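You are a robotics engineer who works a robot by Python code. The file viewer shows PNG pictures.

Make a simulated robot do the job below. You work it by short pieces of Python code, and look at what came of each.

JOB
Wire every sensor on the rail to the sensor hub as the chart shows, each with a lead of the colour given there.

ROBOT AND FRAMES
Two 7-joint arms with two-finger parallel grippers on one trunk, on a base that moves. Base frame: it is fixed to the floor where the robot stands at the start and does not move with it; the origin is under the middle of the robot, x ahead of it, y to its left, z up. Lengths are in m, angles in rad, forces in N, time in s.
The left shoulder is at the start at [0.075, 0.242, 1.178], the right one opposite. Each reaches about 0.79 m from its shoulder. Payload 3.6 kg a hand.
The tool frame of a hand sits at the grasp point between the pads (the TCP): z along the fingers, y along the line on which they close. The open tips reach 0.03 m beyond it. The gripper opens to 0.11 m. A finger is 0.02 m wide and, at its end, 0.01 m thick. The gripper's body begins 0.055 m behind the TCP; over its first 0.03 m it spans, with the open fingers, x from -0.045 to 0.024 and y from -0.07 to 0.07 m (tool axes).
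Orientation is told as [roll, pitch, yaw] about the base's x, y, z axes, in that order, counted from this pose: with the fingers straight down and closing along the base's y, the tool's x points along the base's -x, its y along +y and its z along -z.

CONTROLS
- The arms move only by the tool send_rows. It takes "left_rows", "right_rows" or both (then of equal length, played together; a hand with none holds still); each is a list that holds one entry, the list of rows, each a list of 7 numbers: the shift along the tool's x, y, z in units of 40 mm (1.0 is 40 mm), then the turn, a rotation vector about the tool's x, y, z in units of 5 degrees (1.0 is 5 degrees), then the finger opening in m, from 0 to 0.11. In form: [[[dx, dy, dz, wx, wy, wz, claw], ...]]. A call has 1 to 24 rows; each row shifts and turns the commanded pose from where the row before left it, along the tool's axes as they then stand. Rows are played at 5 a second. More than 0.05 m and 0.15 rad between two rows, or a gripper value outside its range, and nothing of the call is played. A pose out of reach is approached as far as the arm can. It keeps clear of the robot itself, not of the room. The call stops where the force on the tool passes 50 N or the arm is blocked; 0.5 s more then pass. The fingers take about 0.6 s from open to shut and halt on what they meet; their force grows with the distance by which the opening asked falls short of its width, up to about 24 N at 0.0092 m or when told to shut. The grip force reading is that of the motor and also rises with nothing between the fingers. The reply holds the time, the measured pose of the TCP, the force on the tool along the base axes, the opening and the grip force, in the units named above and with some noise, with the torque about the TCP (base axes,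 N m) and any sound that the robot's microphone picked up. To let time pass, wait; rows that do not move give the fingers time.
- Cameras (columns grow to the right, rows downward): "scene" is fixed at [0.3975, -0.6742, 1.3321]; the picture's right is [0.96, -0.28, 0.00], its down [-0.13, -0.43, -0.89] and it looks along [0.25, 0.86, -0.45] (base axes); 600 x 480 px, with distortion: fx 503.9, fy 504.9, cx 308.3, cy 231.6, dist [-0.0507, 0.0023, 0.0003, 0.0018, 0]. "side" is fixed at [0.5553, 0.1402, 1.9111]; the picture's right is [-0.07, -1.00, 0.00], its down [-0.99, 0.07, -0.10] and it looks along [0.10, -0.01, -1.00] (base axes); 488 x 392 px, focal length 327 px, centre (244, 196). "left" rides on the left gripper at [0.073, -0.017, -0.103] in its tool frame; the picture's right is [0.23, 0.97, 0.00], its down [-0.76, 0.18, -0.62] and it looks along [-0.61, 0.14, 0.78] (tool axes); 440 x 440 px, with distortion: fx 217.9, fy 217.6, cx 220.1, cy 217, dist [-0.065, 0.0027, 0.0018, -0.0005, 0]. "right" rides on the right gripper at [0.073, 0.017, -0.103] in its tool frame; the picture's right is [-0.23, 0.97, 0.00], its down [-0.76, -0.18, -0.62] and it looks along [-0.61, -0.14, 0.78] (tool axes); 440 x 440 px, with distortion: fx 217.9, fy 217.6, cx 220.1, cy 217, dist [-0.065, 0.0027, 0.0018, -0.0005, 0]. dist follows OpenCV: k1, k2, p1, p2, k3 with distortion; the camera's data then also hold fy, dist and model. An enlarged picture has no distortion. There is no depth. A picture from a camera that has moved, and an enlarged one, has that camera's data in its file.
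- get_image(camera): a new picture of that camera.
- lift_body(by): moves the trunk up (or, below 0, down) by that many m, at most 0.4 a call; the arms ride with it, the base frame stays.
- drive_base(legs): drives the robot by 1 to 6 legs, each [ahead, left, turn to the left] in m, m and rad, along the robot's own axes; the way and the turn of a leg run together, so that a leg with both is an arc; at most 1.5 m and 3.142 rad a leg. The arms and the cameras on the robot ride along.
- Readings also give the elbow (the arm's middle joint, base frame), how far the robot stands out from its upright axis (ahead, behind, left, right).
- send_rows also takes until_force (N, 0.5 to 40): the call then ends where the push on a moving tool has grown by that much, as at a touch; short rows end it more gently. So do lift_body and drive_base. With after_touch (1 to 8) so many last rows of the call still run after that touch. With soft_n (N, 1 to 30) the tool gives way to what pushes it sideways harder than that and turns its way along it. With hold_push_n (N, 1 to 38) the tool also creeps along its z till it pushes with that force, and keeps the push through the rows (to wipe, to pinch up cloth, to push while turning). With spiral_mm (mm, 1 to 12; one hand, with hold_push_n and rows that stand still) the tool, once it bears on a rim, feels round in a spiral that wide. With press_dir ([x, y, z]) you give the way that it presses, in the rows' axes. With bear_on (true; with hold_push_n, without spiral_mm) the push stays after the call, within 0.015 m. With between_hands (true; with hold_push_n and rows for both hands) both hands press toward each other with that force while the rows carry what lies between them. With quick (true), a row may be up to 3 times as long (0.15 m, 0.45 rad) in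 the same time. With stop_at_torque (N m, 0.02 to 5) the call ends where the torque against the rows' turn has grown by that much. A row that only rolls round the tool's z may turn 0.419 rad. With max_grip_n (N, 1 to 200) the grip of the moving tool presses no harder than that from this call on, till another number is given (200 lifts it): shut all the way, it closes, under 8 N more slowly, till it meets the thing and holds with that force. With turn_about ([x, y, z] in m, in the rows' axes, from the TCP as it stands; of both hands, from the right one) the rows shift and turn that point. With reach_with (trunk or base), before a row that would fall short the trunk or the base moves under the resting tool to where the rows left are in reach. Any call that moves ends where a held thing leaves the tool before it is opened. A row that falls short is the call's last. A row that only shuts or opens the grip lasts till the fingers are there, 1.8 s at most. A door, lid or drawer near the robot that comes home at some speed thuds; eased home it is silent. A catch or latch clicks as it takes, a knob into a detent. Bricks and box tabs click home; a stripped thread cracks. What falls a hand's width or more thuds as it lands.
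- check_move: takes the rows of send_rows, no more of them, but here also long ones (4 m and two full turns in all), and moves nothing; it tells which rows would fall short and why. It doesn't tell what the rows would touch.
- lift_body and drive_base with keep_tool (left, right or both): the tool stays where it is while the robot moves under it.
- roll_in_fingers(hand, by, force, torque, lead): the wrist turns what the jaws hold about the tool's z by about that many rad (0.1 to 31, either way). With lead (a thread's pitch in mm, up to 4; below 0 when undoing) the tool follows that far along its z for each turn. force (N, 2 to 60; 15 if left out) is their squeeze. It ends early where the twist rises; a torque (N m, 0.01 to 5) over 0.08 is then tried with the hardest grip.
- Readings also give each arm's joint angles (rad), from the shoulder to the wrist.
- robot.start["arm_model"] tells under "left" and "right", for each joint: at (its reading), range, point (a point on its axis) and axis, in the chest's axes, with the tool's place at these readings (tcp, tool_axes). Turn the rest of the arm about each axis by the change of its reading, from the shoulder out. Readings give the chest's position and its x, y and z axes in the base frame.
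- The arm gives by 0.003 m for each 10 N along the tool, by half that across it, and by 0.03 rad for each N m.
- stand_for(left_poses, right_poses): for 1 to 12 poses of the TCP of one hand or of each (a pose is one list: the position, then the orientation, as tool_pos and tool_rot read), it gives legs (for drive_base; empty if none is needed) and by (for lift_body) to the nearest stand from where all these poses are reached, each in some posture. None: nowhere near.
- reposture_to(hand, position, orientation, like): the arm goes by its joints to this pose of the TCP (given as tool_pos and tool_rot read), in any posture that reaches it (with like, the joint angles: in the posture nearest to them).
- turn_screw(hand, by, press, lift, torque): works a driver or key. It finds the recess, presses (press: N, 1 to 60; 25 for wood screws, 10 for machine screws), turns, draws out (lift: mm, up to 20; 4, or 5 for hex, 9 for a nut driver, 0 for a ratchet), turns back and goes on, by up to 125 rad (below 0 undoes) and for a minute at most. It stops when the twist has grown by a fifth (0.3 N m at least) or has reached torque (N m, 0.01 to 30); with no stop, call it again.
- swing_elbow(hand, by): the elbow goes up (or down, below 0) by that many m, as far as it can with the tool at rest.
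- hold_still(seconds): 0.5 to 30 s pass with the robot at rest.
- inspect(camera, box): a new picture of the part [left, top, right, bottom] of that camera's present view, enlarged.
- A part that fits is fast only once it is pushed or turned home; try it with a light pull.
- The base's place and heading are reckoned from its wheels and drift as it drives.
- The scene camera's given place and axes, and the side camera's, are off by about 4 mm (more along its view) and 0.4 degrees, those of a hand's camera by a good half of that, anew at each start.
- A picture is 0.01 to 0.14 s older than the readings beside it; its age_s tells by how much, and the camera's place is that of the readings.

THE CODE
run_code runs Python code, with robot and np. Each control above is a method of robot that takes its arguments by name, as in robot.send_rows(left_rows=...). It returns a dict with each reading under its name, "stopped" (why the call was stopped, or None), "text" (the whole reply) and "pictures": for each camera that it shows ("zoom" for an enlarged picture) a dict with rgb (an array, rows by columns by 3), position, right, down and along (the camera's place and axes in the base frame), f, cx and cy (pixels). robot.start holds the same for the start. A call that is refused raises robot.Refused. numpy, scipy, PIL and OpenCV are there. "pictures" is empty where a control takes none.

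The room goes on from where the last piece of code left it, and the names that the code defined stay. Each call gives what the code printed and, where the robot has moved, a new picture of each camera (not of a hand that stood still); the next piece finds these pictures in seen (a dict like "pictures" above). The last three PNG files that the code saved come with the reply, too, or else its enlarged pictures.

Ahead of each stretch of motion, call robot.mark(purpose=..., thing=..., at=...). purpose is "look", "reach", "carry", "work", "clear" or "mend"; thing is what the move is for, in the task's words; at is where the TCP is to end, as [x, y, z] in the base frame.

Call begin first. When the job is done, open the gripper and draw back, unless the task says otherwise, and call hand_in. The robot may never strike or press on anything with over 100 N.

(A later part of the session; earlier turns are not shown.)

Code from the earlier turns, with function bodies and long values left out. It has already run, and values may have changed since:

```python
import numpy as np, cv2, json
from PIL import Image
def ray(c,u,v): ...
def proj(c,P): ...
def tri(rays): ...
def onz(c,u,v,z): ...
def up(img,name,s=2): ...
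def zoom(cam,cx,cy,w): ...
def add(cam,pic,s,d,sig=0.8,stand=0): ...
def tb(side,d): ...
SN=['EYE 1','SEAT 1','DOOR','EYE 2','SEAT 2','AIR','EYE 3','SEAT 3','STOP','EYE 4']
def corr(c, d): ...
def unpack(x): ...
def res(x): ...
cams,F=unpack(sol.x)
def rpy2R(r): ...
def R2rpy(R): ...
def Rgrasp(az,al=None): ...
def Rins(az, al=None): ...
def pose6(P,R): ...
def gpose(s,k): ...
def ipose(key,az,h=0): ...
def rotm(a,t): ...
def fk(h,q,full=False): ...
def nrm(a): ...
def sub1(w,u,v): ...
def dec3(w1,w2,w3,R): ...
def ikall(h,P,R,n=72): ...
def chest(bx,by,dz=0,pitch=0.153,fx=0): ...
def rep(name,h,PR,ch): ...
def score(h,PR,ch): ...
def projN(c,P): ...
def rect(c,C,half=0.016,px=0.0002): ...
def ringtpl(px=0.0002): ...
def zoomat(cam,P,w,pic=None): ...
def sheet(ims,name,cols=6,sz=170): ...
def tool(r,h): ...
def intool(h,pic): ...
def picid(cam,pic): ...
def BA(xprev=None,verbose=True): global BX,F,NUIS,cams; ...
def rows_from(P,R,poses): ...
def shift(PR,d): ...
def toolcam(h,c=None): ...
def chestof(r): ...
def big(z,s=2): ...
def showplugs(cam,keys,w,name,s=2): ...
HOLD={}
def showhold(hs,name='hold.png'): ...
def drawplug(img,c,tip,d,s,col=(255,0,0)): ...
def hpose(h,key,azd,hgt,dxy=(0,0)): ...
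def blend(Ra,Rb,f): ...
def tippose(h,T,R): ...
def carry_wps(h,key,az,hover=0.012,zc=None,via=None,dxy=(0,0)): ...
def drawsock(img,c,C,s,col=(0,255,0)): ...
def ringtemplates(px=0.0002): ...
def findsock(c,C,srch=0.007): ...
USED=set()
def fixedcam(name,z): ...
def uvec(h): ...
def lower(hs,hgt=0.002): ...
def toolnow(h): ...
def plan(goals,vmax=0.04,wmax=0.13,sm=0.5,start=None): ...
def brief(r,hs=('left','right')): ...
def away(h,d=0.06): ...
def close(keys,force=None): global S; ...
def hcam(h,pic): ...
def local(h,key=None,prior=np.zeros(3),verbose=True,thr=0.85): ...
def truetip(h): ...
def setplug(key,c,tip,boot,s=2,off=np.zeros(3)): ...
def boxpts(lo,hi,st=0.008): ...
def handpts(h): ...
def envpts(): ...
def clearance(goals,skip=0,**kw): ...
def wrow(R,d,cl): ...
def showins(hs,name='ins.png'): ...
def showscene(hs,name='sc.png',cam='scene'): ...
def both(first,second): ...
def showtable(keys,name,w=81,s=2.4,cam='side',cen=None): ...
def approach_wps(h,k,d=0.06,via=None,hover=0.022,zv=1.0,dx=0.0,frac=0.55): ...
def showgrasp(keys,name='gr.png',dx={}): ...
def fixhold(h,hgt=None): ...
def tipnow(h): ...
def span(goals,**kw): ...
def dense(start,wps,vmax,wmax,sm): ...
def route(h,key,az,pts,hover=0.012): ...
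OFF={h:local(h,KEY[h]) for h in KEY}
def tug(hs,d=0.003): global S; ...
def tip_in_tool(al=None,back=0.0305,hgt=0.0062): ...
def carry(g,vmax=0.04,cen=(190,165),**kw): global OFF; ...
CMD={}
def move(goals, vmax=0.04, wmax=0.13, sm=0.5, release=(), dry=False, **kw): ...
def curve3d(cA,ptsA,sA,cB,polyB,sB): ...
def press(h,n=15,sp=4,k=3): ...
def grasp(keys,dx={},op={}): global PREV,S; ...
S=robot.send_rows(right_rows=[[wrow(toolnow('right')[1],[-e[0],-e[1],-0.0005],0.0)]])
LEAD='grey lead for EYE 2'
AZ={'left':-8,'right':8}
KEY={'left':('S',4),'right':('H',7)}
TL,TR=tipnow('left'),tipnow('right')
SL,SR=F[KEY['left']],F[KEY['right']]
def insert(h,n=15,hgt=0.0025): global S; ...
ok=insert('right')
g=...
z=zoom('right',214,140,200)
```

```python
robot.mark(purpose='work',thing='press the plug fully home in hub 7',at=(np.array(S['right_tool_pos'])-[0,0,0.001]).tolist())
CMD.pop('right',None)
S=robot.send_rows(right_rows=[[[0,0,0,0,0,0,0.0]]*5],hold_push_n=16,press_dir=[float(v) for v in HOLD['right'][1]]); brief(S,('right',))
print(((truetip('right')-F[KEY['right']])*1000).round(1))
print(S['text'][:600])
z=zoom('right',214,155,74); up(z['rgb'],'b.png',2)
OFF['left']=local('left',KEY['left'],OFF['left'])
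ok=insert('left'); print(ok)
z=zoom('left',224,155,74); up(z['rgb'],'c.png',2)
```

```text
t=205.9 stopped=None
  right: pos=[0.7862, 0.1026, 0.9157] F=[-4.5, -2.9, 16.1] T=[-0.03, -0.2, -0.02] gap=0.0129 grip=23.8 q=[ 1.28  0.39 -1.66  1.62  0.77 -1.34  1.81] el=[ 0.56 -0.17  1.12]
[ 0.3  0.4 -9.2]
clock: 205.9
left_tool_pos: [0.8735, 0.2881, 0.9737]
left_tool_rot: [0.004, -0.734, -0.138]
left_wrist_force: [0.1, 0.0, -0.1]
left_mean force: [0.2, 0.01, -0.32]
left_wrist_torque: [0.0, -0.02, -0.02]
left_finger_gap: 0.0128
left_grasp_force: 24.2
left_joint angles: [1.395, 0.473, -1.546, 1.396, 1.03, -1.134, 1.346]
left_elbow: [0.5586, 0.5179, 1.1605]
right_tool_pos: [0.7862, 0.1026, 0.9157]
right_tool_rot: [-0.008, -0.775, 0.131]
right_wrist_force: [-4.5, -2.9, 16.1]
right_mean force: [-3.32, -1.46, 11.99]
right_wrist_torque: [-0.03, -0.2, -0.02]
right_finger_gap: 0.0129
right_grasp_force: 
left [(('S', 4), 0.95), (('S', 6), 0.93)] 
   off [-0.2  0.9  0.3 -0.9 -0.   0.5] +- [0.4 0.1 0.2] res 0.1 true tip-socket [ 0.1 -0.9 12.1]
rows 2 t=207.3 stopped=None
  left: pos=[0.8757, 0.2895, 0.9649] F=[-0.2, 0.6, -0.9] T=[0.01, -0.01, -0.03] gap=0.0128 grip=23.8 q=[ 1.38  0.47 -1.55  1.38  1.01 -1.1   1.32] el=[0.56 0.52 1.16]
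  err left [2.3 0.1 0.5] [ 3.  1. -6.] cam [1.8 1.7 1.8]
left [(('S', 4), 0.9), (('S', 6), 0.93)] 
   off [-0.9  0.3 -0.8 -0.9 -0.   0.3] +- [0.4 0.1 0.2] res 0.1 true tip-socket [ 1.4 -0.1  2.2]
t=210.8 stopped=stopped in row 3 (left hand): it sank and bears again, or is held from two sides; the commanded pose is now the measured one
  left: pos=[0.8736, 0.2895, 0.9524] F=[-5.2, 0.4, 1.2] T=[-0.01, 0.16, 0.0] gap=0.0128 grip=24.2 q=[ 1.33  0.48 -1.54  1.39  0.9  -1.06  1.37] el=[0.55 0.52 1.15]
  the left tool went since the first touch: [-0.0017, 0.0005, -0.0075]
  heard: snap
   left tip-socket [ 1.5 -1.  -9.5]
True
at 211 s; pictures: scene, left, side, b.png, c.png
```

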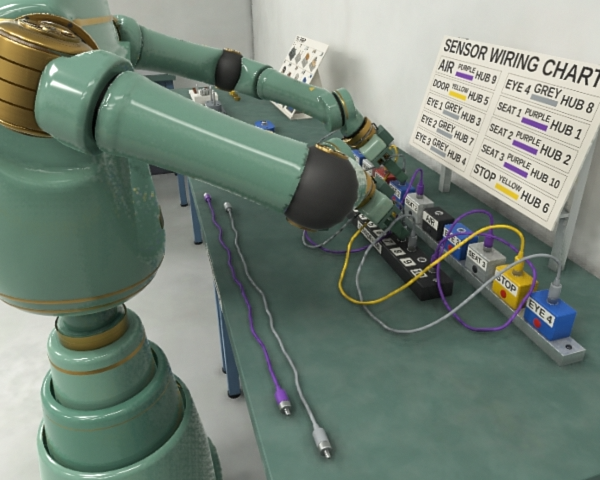

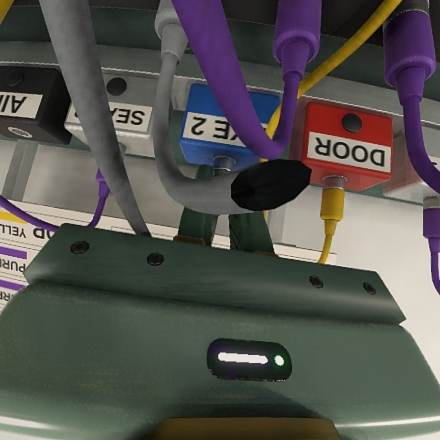

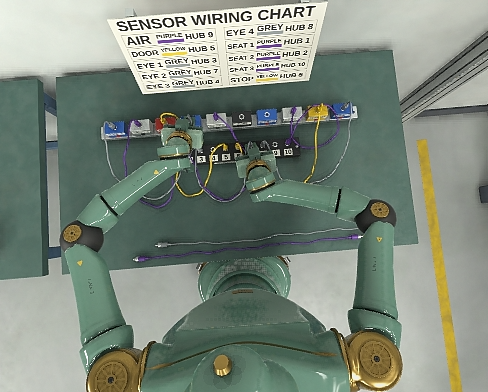

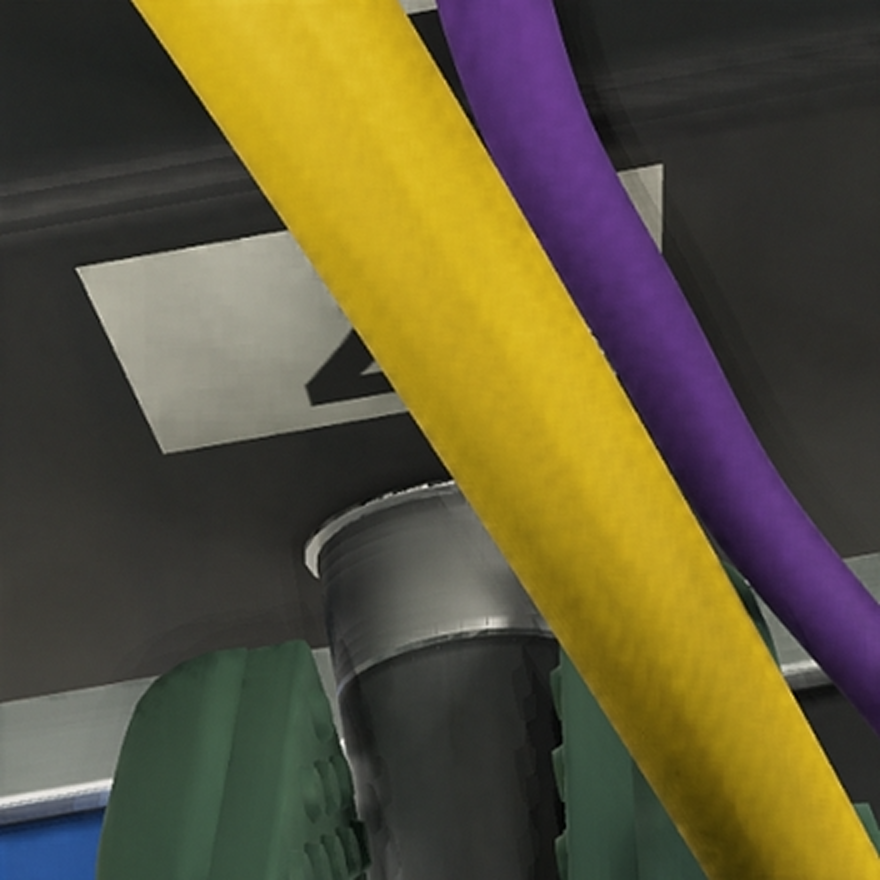

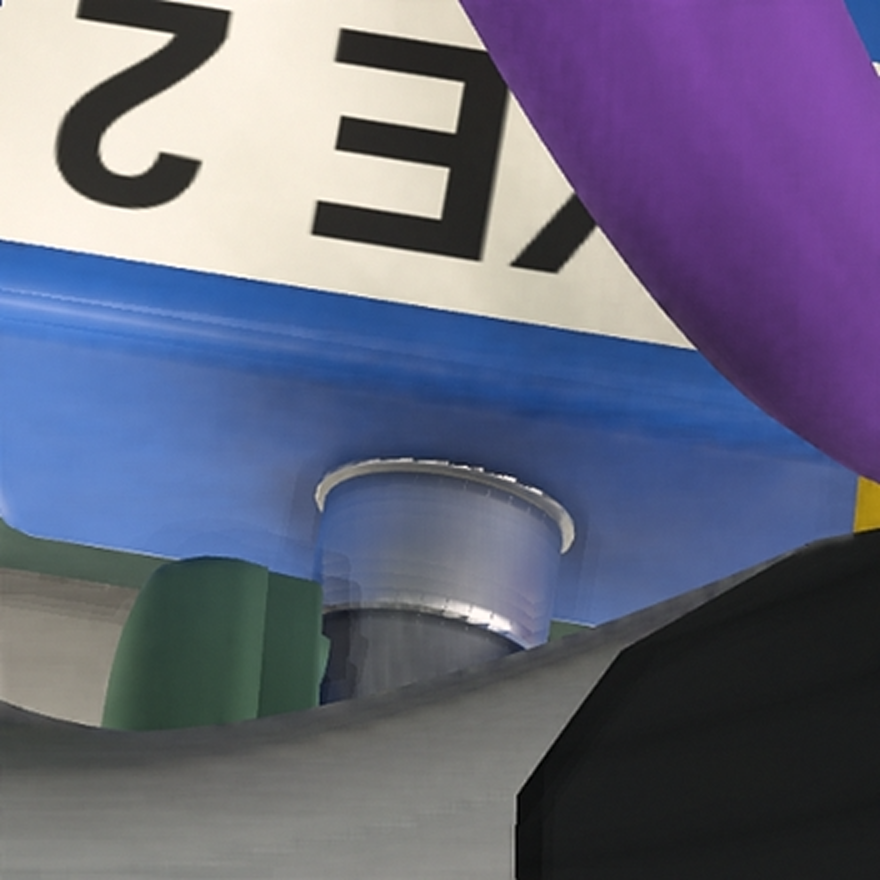

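```python
brief(S)
USED.add(('H',7))
tug(['left','right'])
z1=zoom('right',214,155,74); z2=zoom('left',224,155,74)
Image.fromarray(np.hstack([z1['rgb'],z2['rgb']])).save('b.png')
showtable([('R',9),('R',10)],'R.png'); showtable([('L',9),('L',10)],'L.png')
```

```text
t=210.8 stopped=stopped in row 3 (left hand): it sank and bears again, or is held from two sides; the commanded pose is now the measured one
  left: pos=[0.8736, 0.2895, 0.9524] F=[-5.2, 0.4, 1.2] T=[-0.01, 0.16, 0.0] gap=0.0128 grip=24.2 q=[ 1.33  0.48 -1.54  1.39  0.9  -1.06  1.37] el=[0.55 0.52 1.15]
  right: pos=[0.7863, 0.1026, 0.9157] F=[-4.8, -2.4, 2.3] T=[-0.02, 0.14, -0.01] gap=0.0129 grip=24.0 q=[ 1.28  0.39 -1.66  1.62  0.78 -1.35  1.81] el=[ 0.56 -0.17  1.12]
  the left tool went since the first touch: [-0.0017, 0.0005, -0.0075]
  heard: snap
t=211.4 stopped=None
  left: pos=[0.8739, 0.2894, 0.9525] F=[-6.0, 0.7, -2.8] T=[0.01, 0.23, -0.03] gap=0.0128 grip=24.5 q=[ 1.34  0.48 -1.54  1.39  0.91 -1.07  1.37] el=[0.55 0.52 1.15]
  right: pos=[0.7866, 0.1027, 0.9159] F=[-5.4, -1.4, -2.4] T=[-0.03, 0.2, 0.0] gap=0.0129 grip=24.1 q=[ 1.28  0.39 -1.66  1.63  0.79 -1.35  1.8 ] el=[ 0.55 -0.17  1.12]
  rose left [ 0.3 -0.1  0.1]
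  rose right [0.3 0.1 0.2]
at 211 s; pictures: scene, side, b.png, R.png, L.png
```

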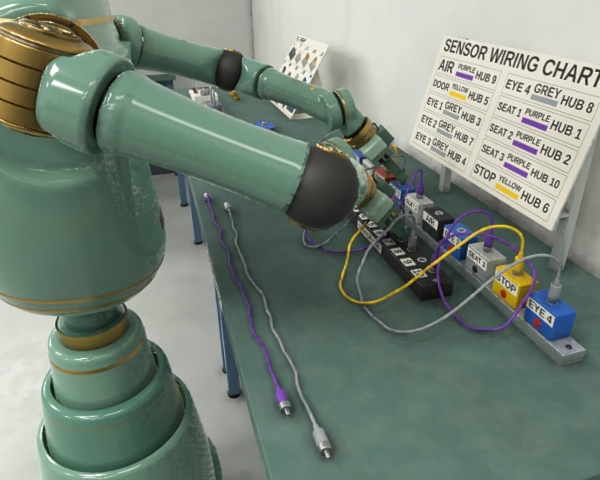

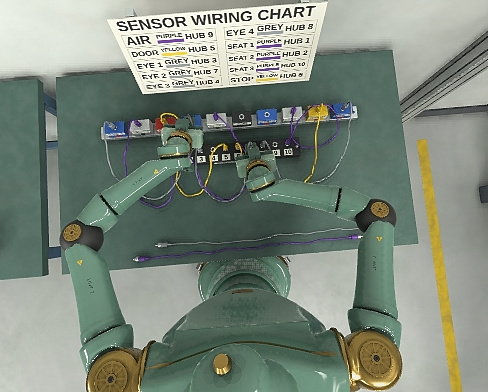

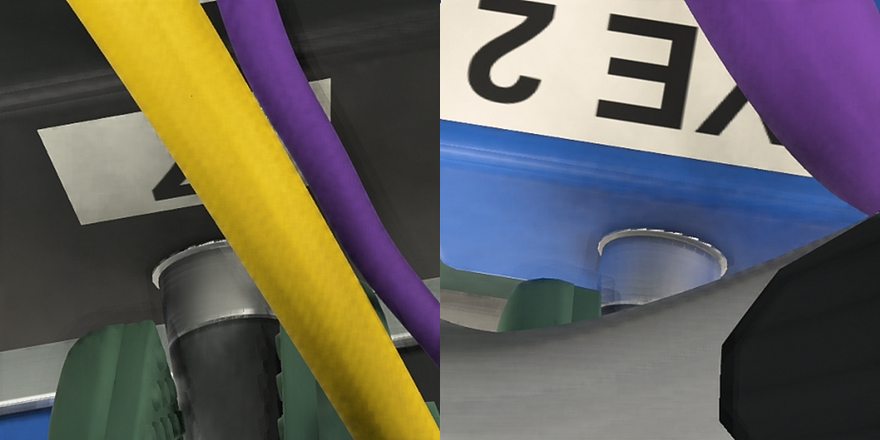

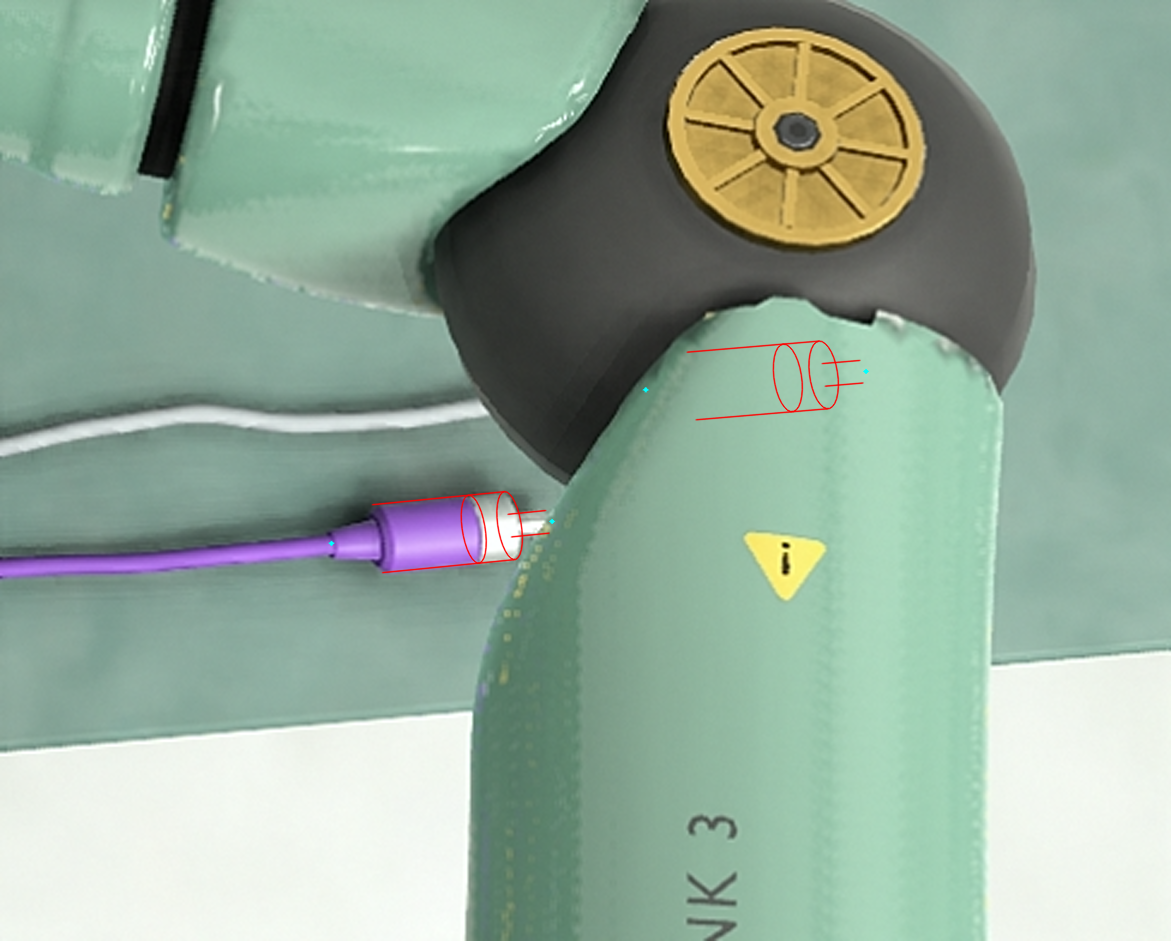

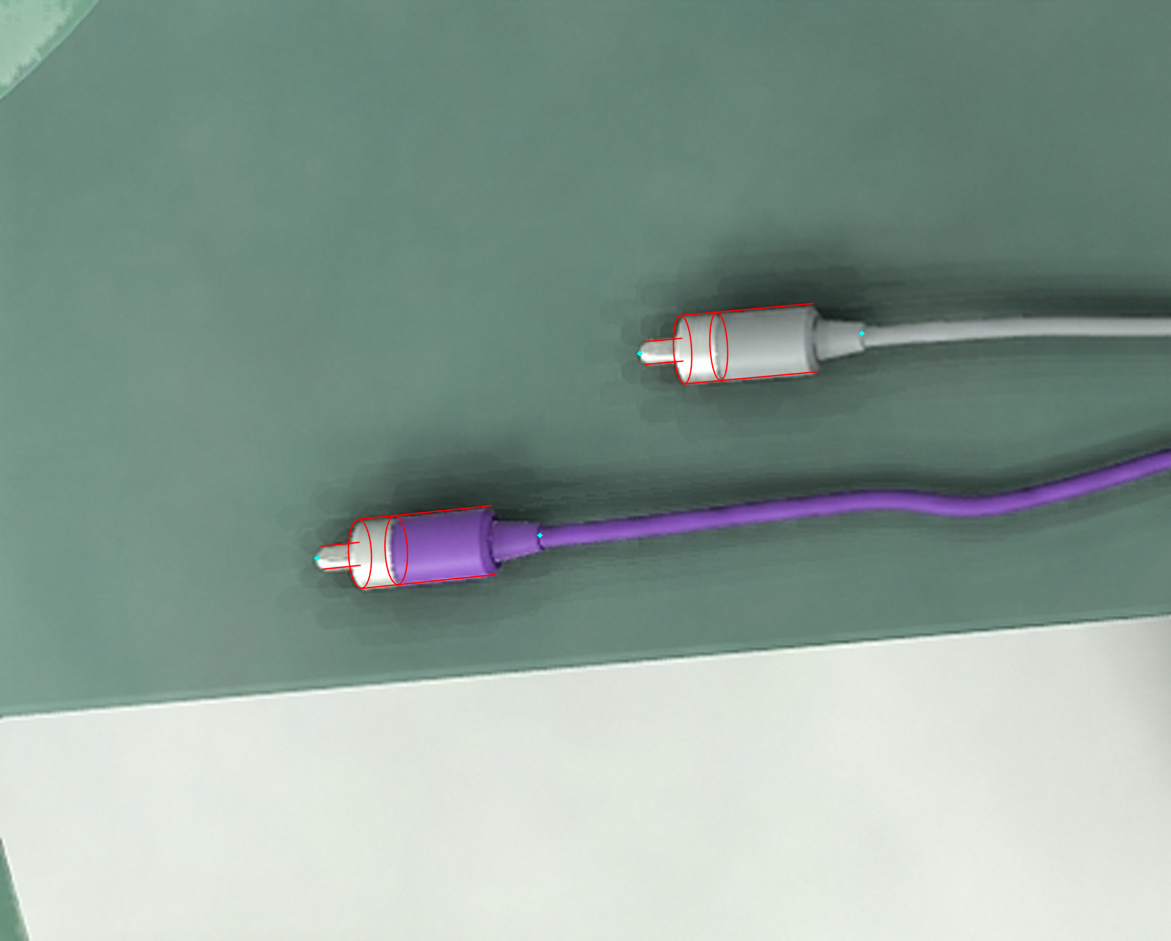

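```python
z=zoom('side',185,160,130); up(z['rgb'],'a.png',2.4)
z=zoom('side',275,160,130); up(z['rgb'],'b.png',2.4)
z=zoom('scene',380,235,230); up(z['rgb'],'c.png',2)
for k in [9,10]:
    for s in 'LR': print(s,k,F[(s,k,'t')].round(4),F[(s,k,'b')].round(4))
```

```text
L 9 [0.5139 0.4297 0.8573] [0.515  0.3805 0.8573]
R 9 [ 0.5272 -0.3087  0.8573] [ 0.5265 -0.2595  0.8573]
L 10 [0.474  0.5025 0.8573] [0.4757 0.4533 0.8573]
R 10 [ 0.499  -0.2358  0.8573] [ 0.4975 -0.1866  0.8573]
at 211 s; pictures: a.png, b.png, c.png
```

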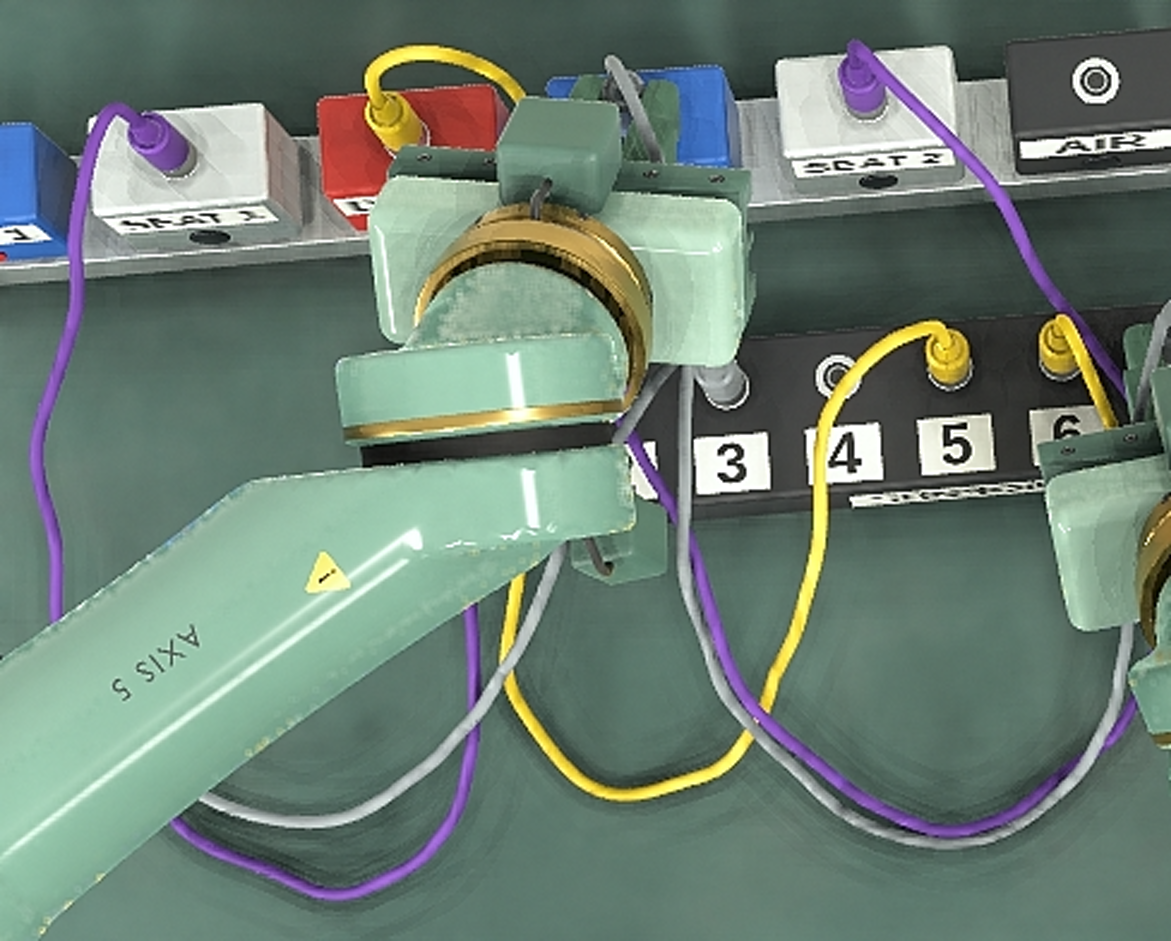

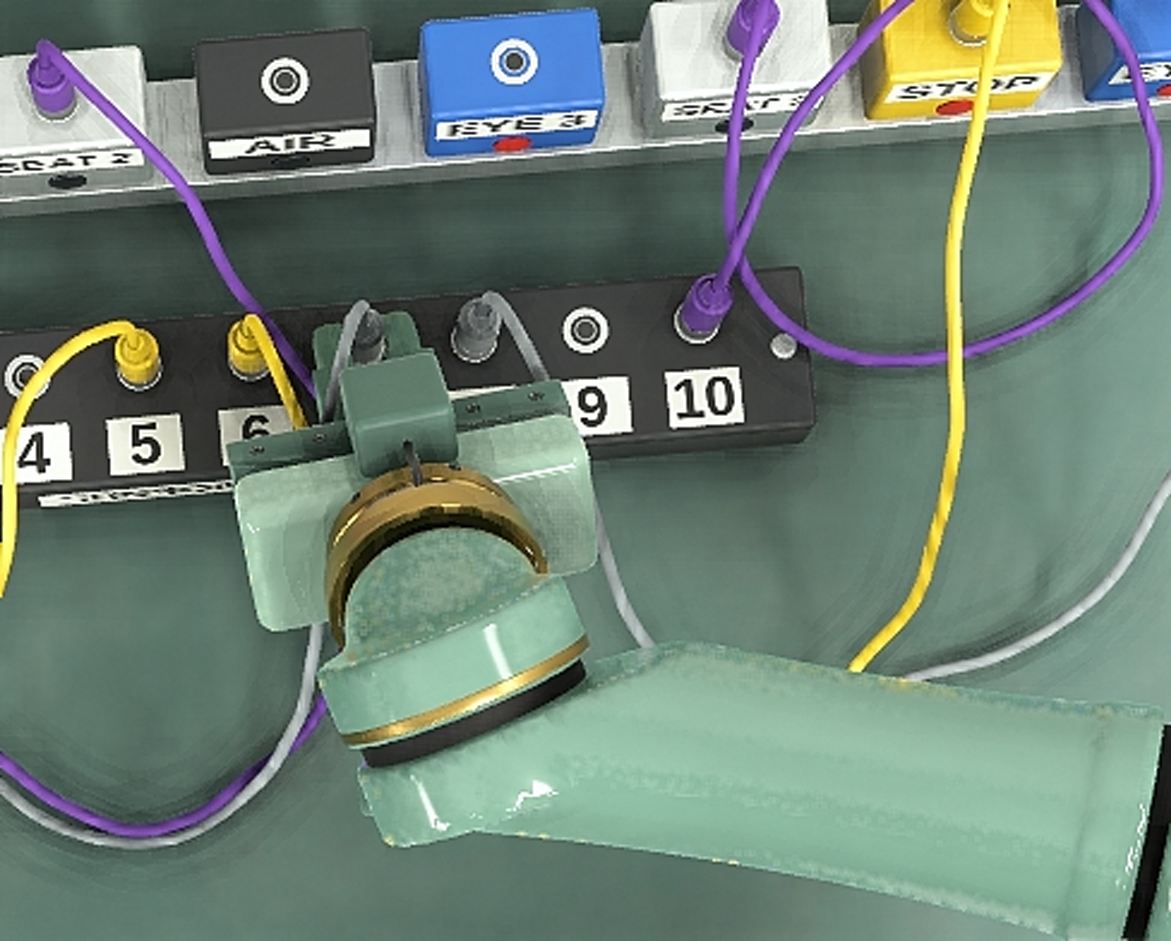

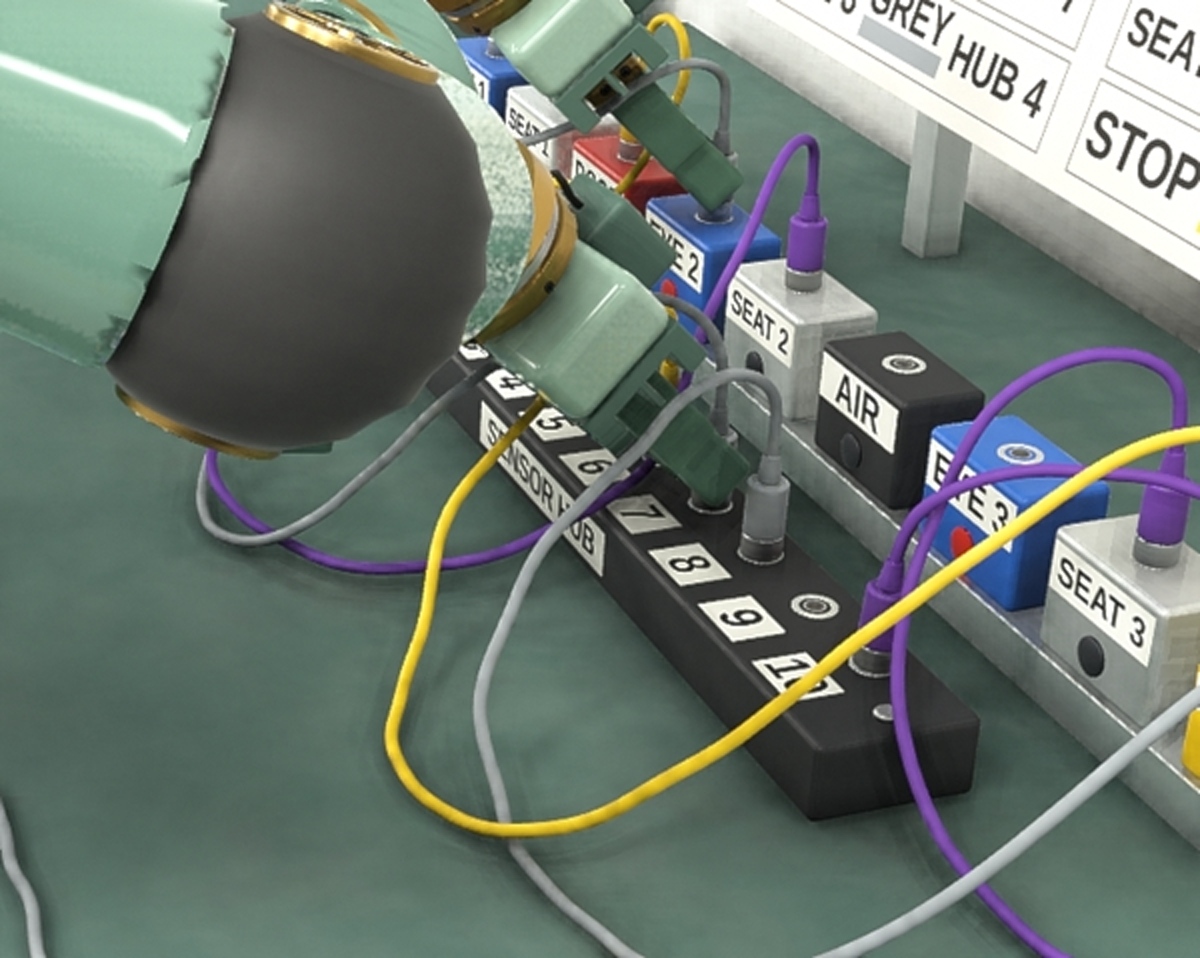

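```python
g={'left':approach_wps('left',('L',9),d=0.08,via=(0.66,0.36),zv=1.02,frac=0.5),
   'right':approach_wps('right',('R',9),d=0.08,via=(0.63,-0.08),zv=1.0,frac=0.5)}
clearance(g,vmax=0.04)
move(g,release=('left','right'),dry=True)
```

```text
hands [68, 74, 88, 113, 139, 162, 181, 201, 221, 243, 251, 245, 237, 230, 223, 218, 213, 212, 216, 227, 232]
left env [24, 55, 80, 95, 100, 101, 106, 114, 123, 132, 139, 143, 150, 159, 171, 179, 178, 181, 183, 178, 175]
left plugs [2, 36, 61, 61, 66, 76, 85, 96, 109, 125, 139, 151, 164, 177, 177, 181, 188, 198, 207, 208, 207]
left table [89, 116, 130, 130, 130, 130, 130, 131, 133, 134, 132, 123, 113, 104, 96, 87, 80, 72, 58, 35, 23]
right env [23, 49, 69, 78, 88, 98, 106, 115, 125, 137, 150, 163, 178, 195, 201, 203, 208, 215, 218, 211, 207]
right plugs [4, 37, 61, 75, 90, 100, 111, 124, 141, 159, 178, 197, 212, 216, 222, 230, 239, 246, 251, 251, 250]
right table [53, 79, 94, 97, 98, 100, 103, 106, 109, 113, 112, 106, 99, 92, 86, 80, 75, 70, 58, 35, 23]
22 every row is in reach
at 211 s; pictures: scene, side
```

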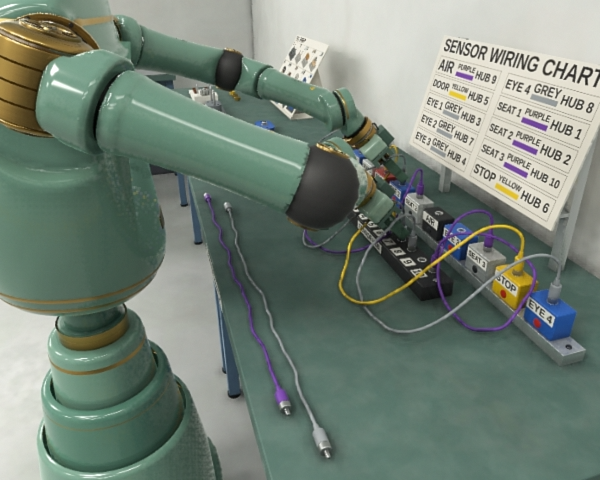

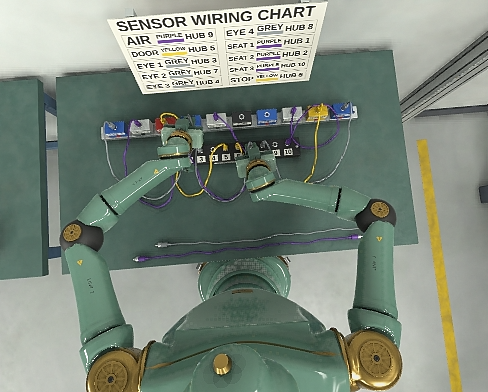

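```python
g={'left':approach_wps('left',('L',9),d=0.08,via=(0.66,0.36),zv=1.02,frac=0.5),
   'right':approach_wps('right',('R',9),d=0.095,via=(0.63,-0.06),zv=1.02,frac=0.45)}
robot.mark(purpose='clear',thing='seated plugs of EYE 2 and hub 7, on to the grey lead for EYE 3',at=g['left'][-1][0].tolist())
move(g,release=('left','right'))
LEAD='grey lead for EYE 3'
cs=showgrasp({'left':('L',9),'right':('R',9)})
z=zoom('side',230,160,190); up(z['rgb'],'sd.png',3)
```

```text
rows 22 t=217.5 stopped=None
  left: pos=[0.5166, 0.3838, 0.8979] F=[0.7, 0.5, 0.5] T=[0.02, 0.03, -0.02] gap=0.0227 grip=0.1 q=[ 1.56  0.3  -2.26  2.05  2.17 -2.26  1.15] el=[0.58 0.47 1.19]
  right: pos=[0.5292, -0.2612, 0.8981] F=[0.3, 0.7, 0.0] T=[0.0, 0.02, -0.01] gap=0.0226 grip=0.1 q=[ 1.4   1.08 -2.11  2.17  1.61 -2.35  0.63] el=[ 0.44 -0.35  1.19]
  err left [ 1.6  2.1 -2.1] [-1. -9.  1.] cam [ 1.4  1.2 -1.8]
  err right [ 2.7 -0.5 -1.9] [ 1. -9. -2.] cam [ 1.4  1.4 -1.6]
at 217 s; pictures: scene, right, left, side, gr.png, sd.png
```

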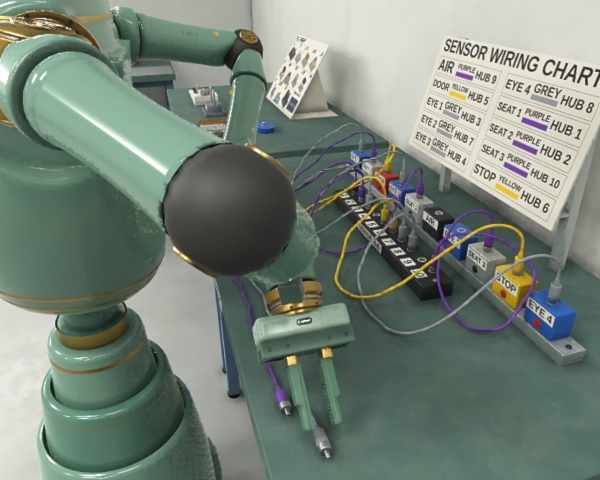

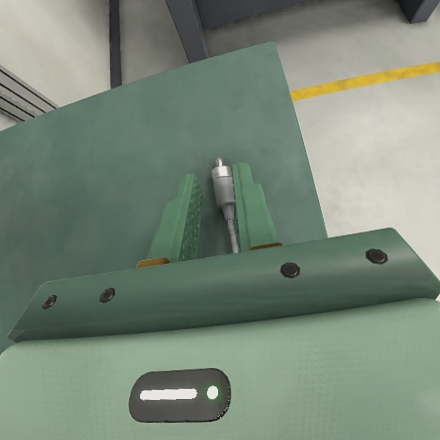

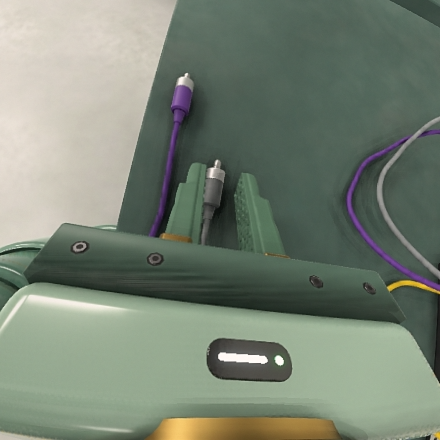

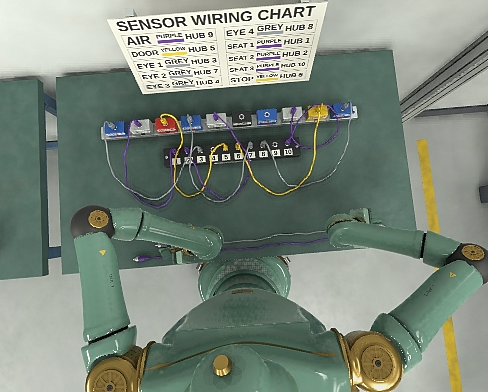

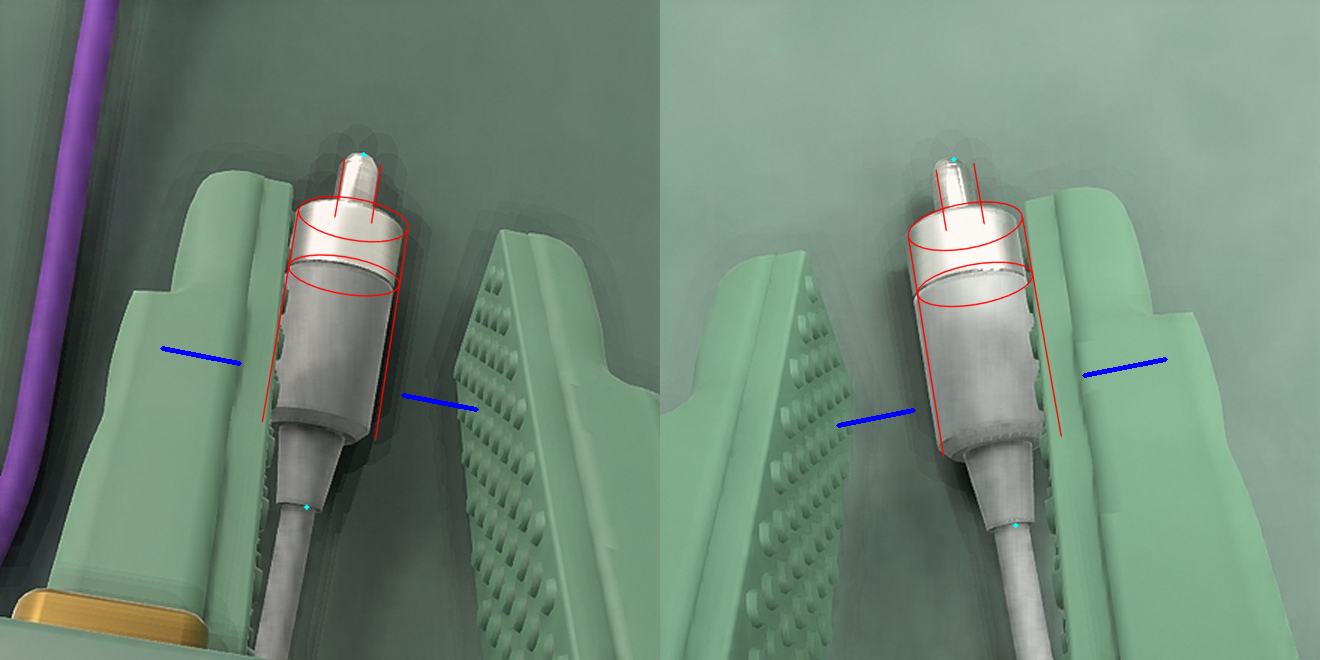

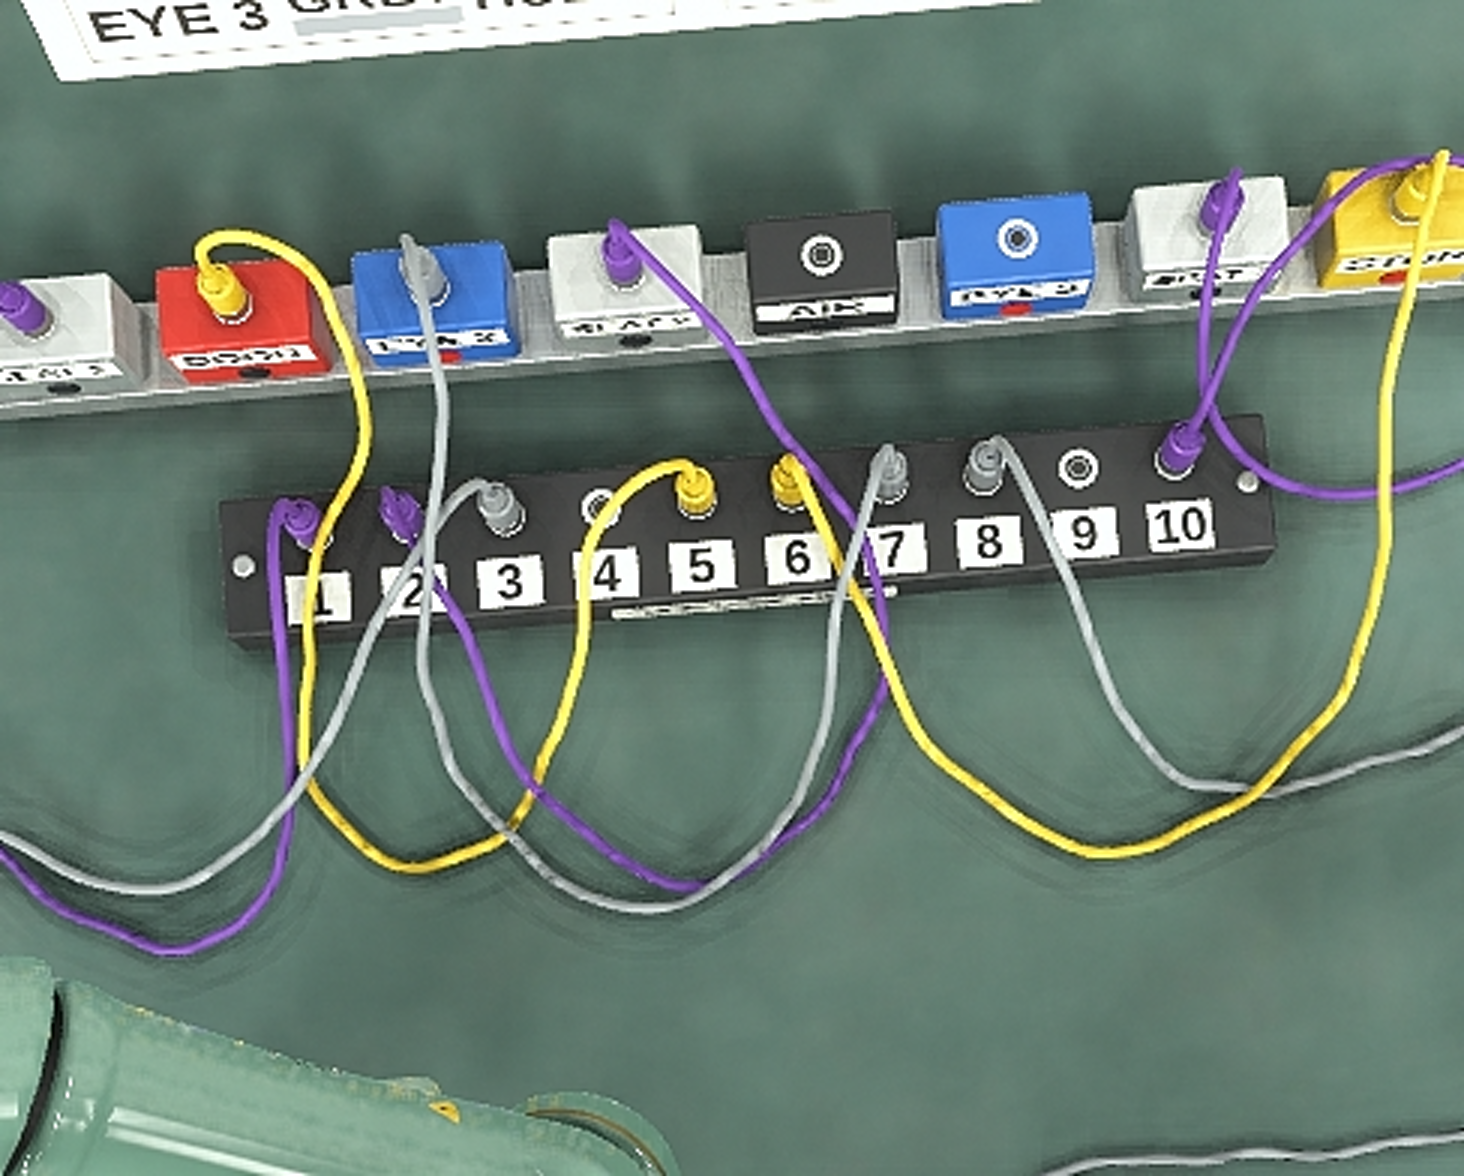

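```python
zS=z; cS=fixedcam('side',zS)
ok=grasp({'left':('L',9),'right':('R',9)}); print(ok)
zc=zoom('scene',370,200,130); up(zc['rgb'],'sc.png',2.4); cC=fixedcam('scene',zc)
print(zS['rgb'].shape, zc['rgb'].shape)
```

```text
rows 3 t=218.3 stopped=None
  left: pos=[0.5163, 0.3834, 0.8771] F=[1.5, 0.8, 6.1] T=[0.12, 0.07, -0.01] gap=0.0225 grip=0.2 q=[ 1.49  0.3  -2.25  2.    2.14 -2.27  1.14] el=[0.57 0.47 1.17]
  right: pos=[0.5265, -0.2614, 0.8779] F=[0.7, 0.0, 1.8] T=[-0.07, 0.0, -0.03] gap=0.0227 grip=0.1 q=[ 1.35  1.06 -2.11  2.13  1.54 -2.3   0.59] el=[ 0.44 -0.34  1.18]
  err left [ 1.4 -0.3 -0.3] [ 1. -1. -1.] cam [1.6 1.9 0.3]
  err right [-0.   1.3 -0.1] [ 1. -1.  5.] cam [0.7 0.5 0.9]
t=218.9 stopped=None
  left: pos=[0.5164, 0.3831, 0.877] F=[-0.2, 1.2, 6.3] T=[0.17, -0.03, -0.01] gap=0.0126 grip=23.6 q=[ 1.49  0.3  -2.26  2.    2.14 -2.27  1.14] el=[0.57 0.47 1.17]
  right: pos=[0.5265, -0.2612, 0.8779] F=[-0.3, 0.8, 1.5] T=[-0.04, 0.05, 0.03] gap=0.0131 grip=23.9 q=[ 1.35  1.06 -2.11  2.12  1.54 -2.3   0.59] el=[ 0.44 -0.34  1.18]
left tip in tool [ 0.0162 -0.0014  0.0479] dir [ 0.6645 -0.0005  0.7473]
right tip in tool [0.0164 0.0003 0.049 ] dir [0.6689 0.0065 0.7433]
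left hgt 6.9 axial shift -1.2 edge -18.6
right hgt 6.3 axial shift -0.9 edge -17.1
True
(392, 488, 3) (479, 600, 3)
at 219 s; pictures: scene, right, left, side, hold.png, sc.png
```

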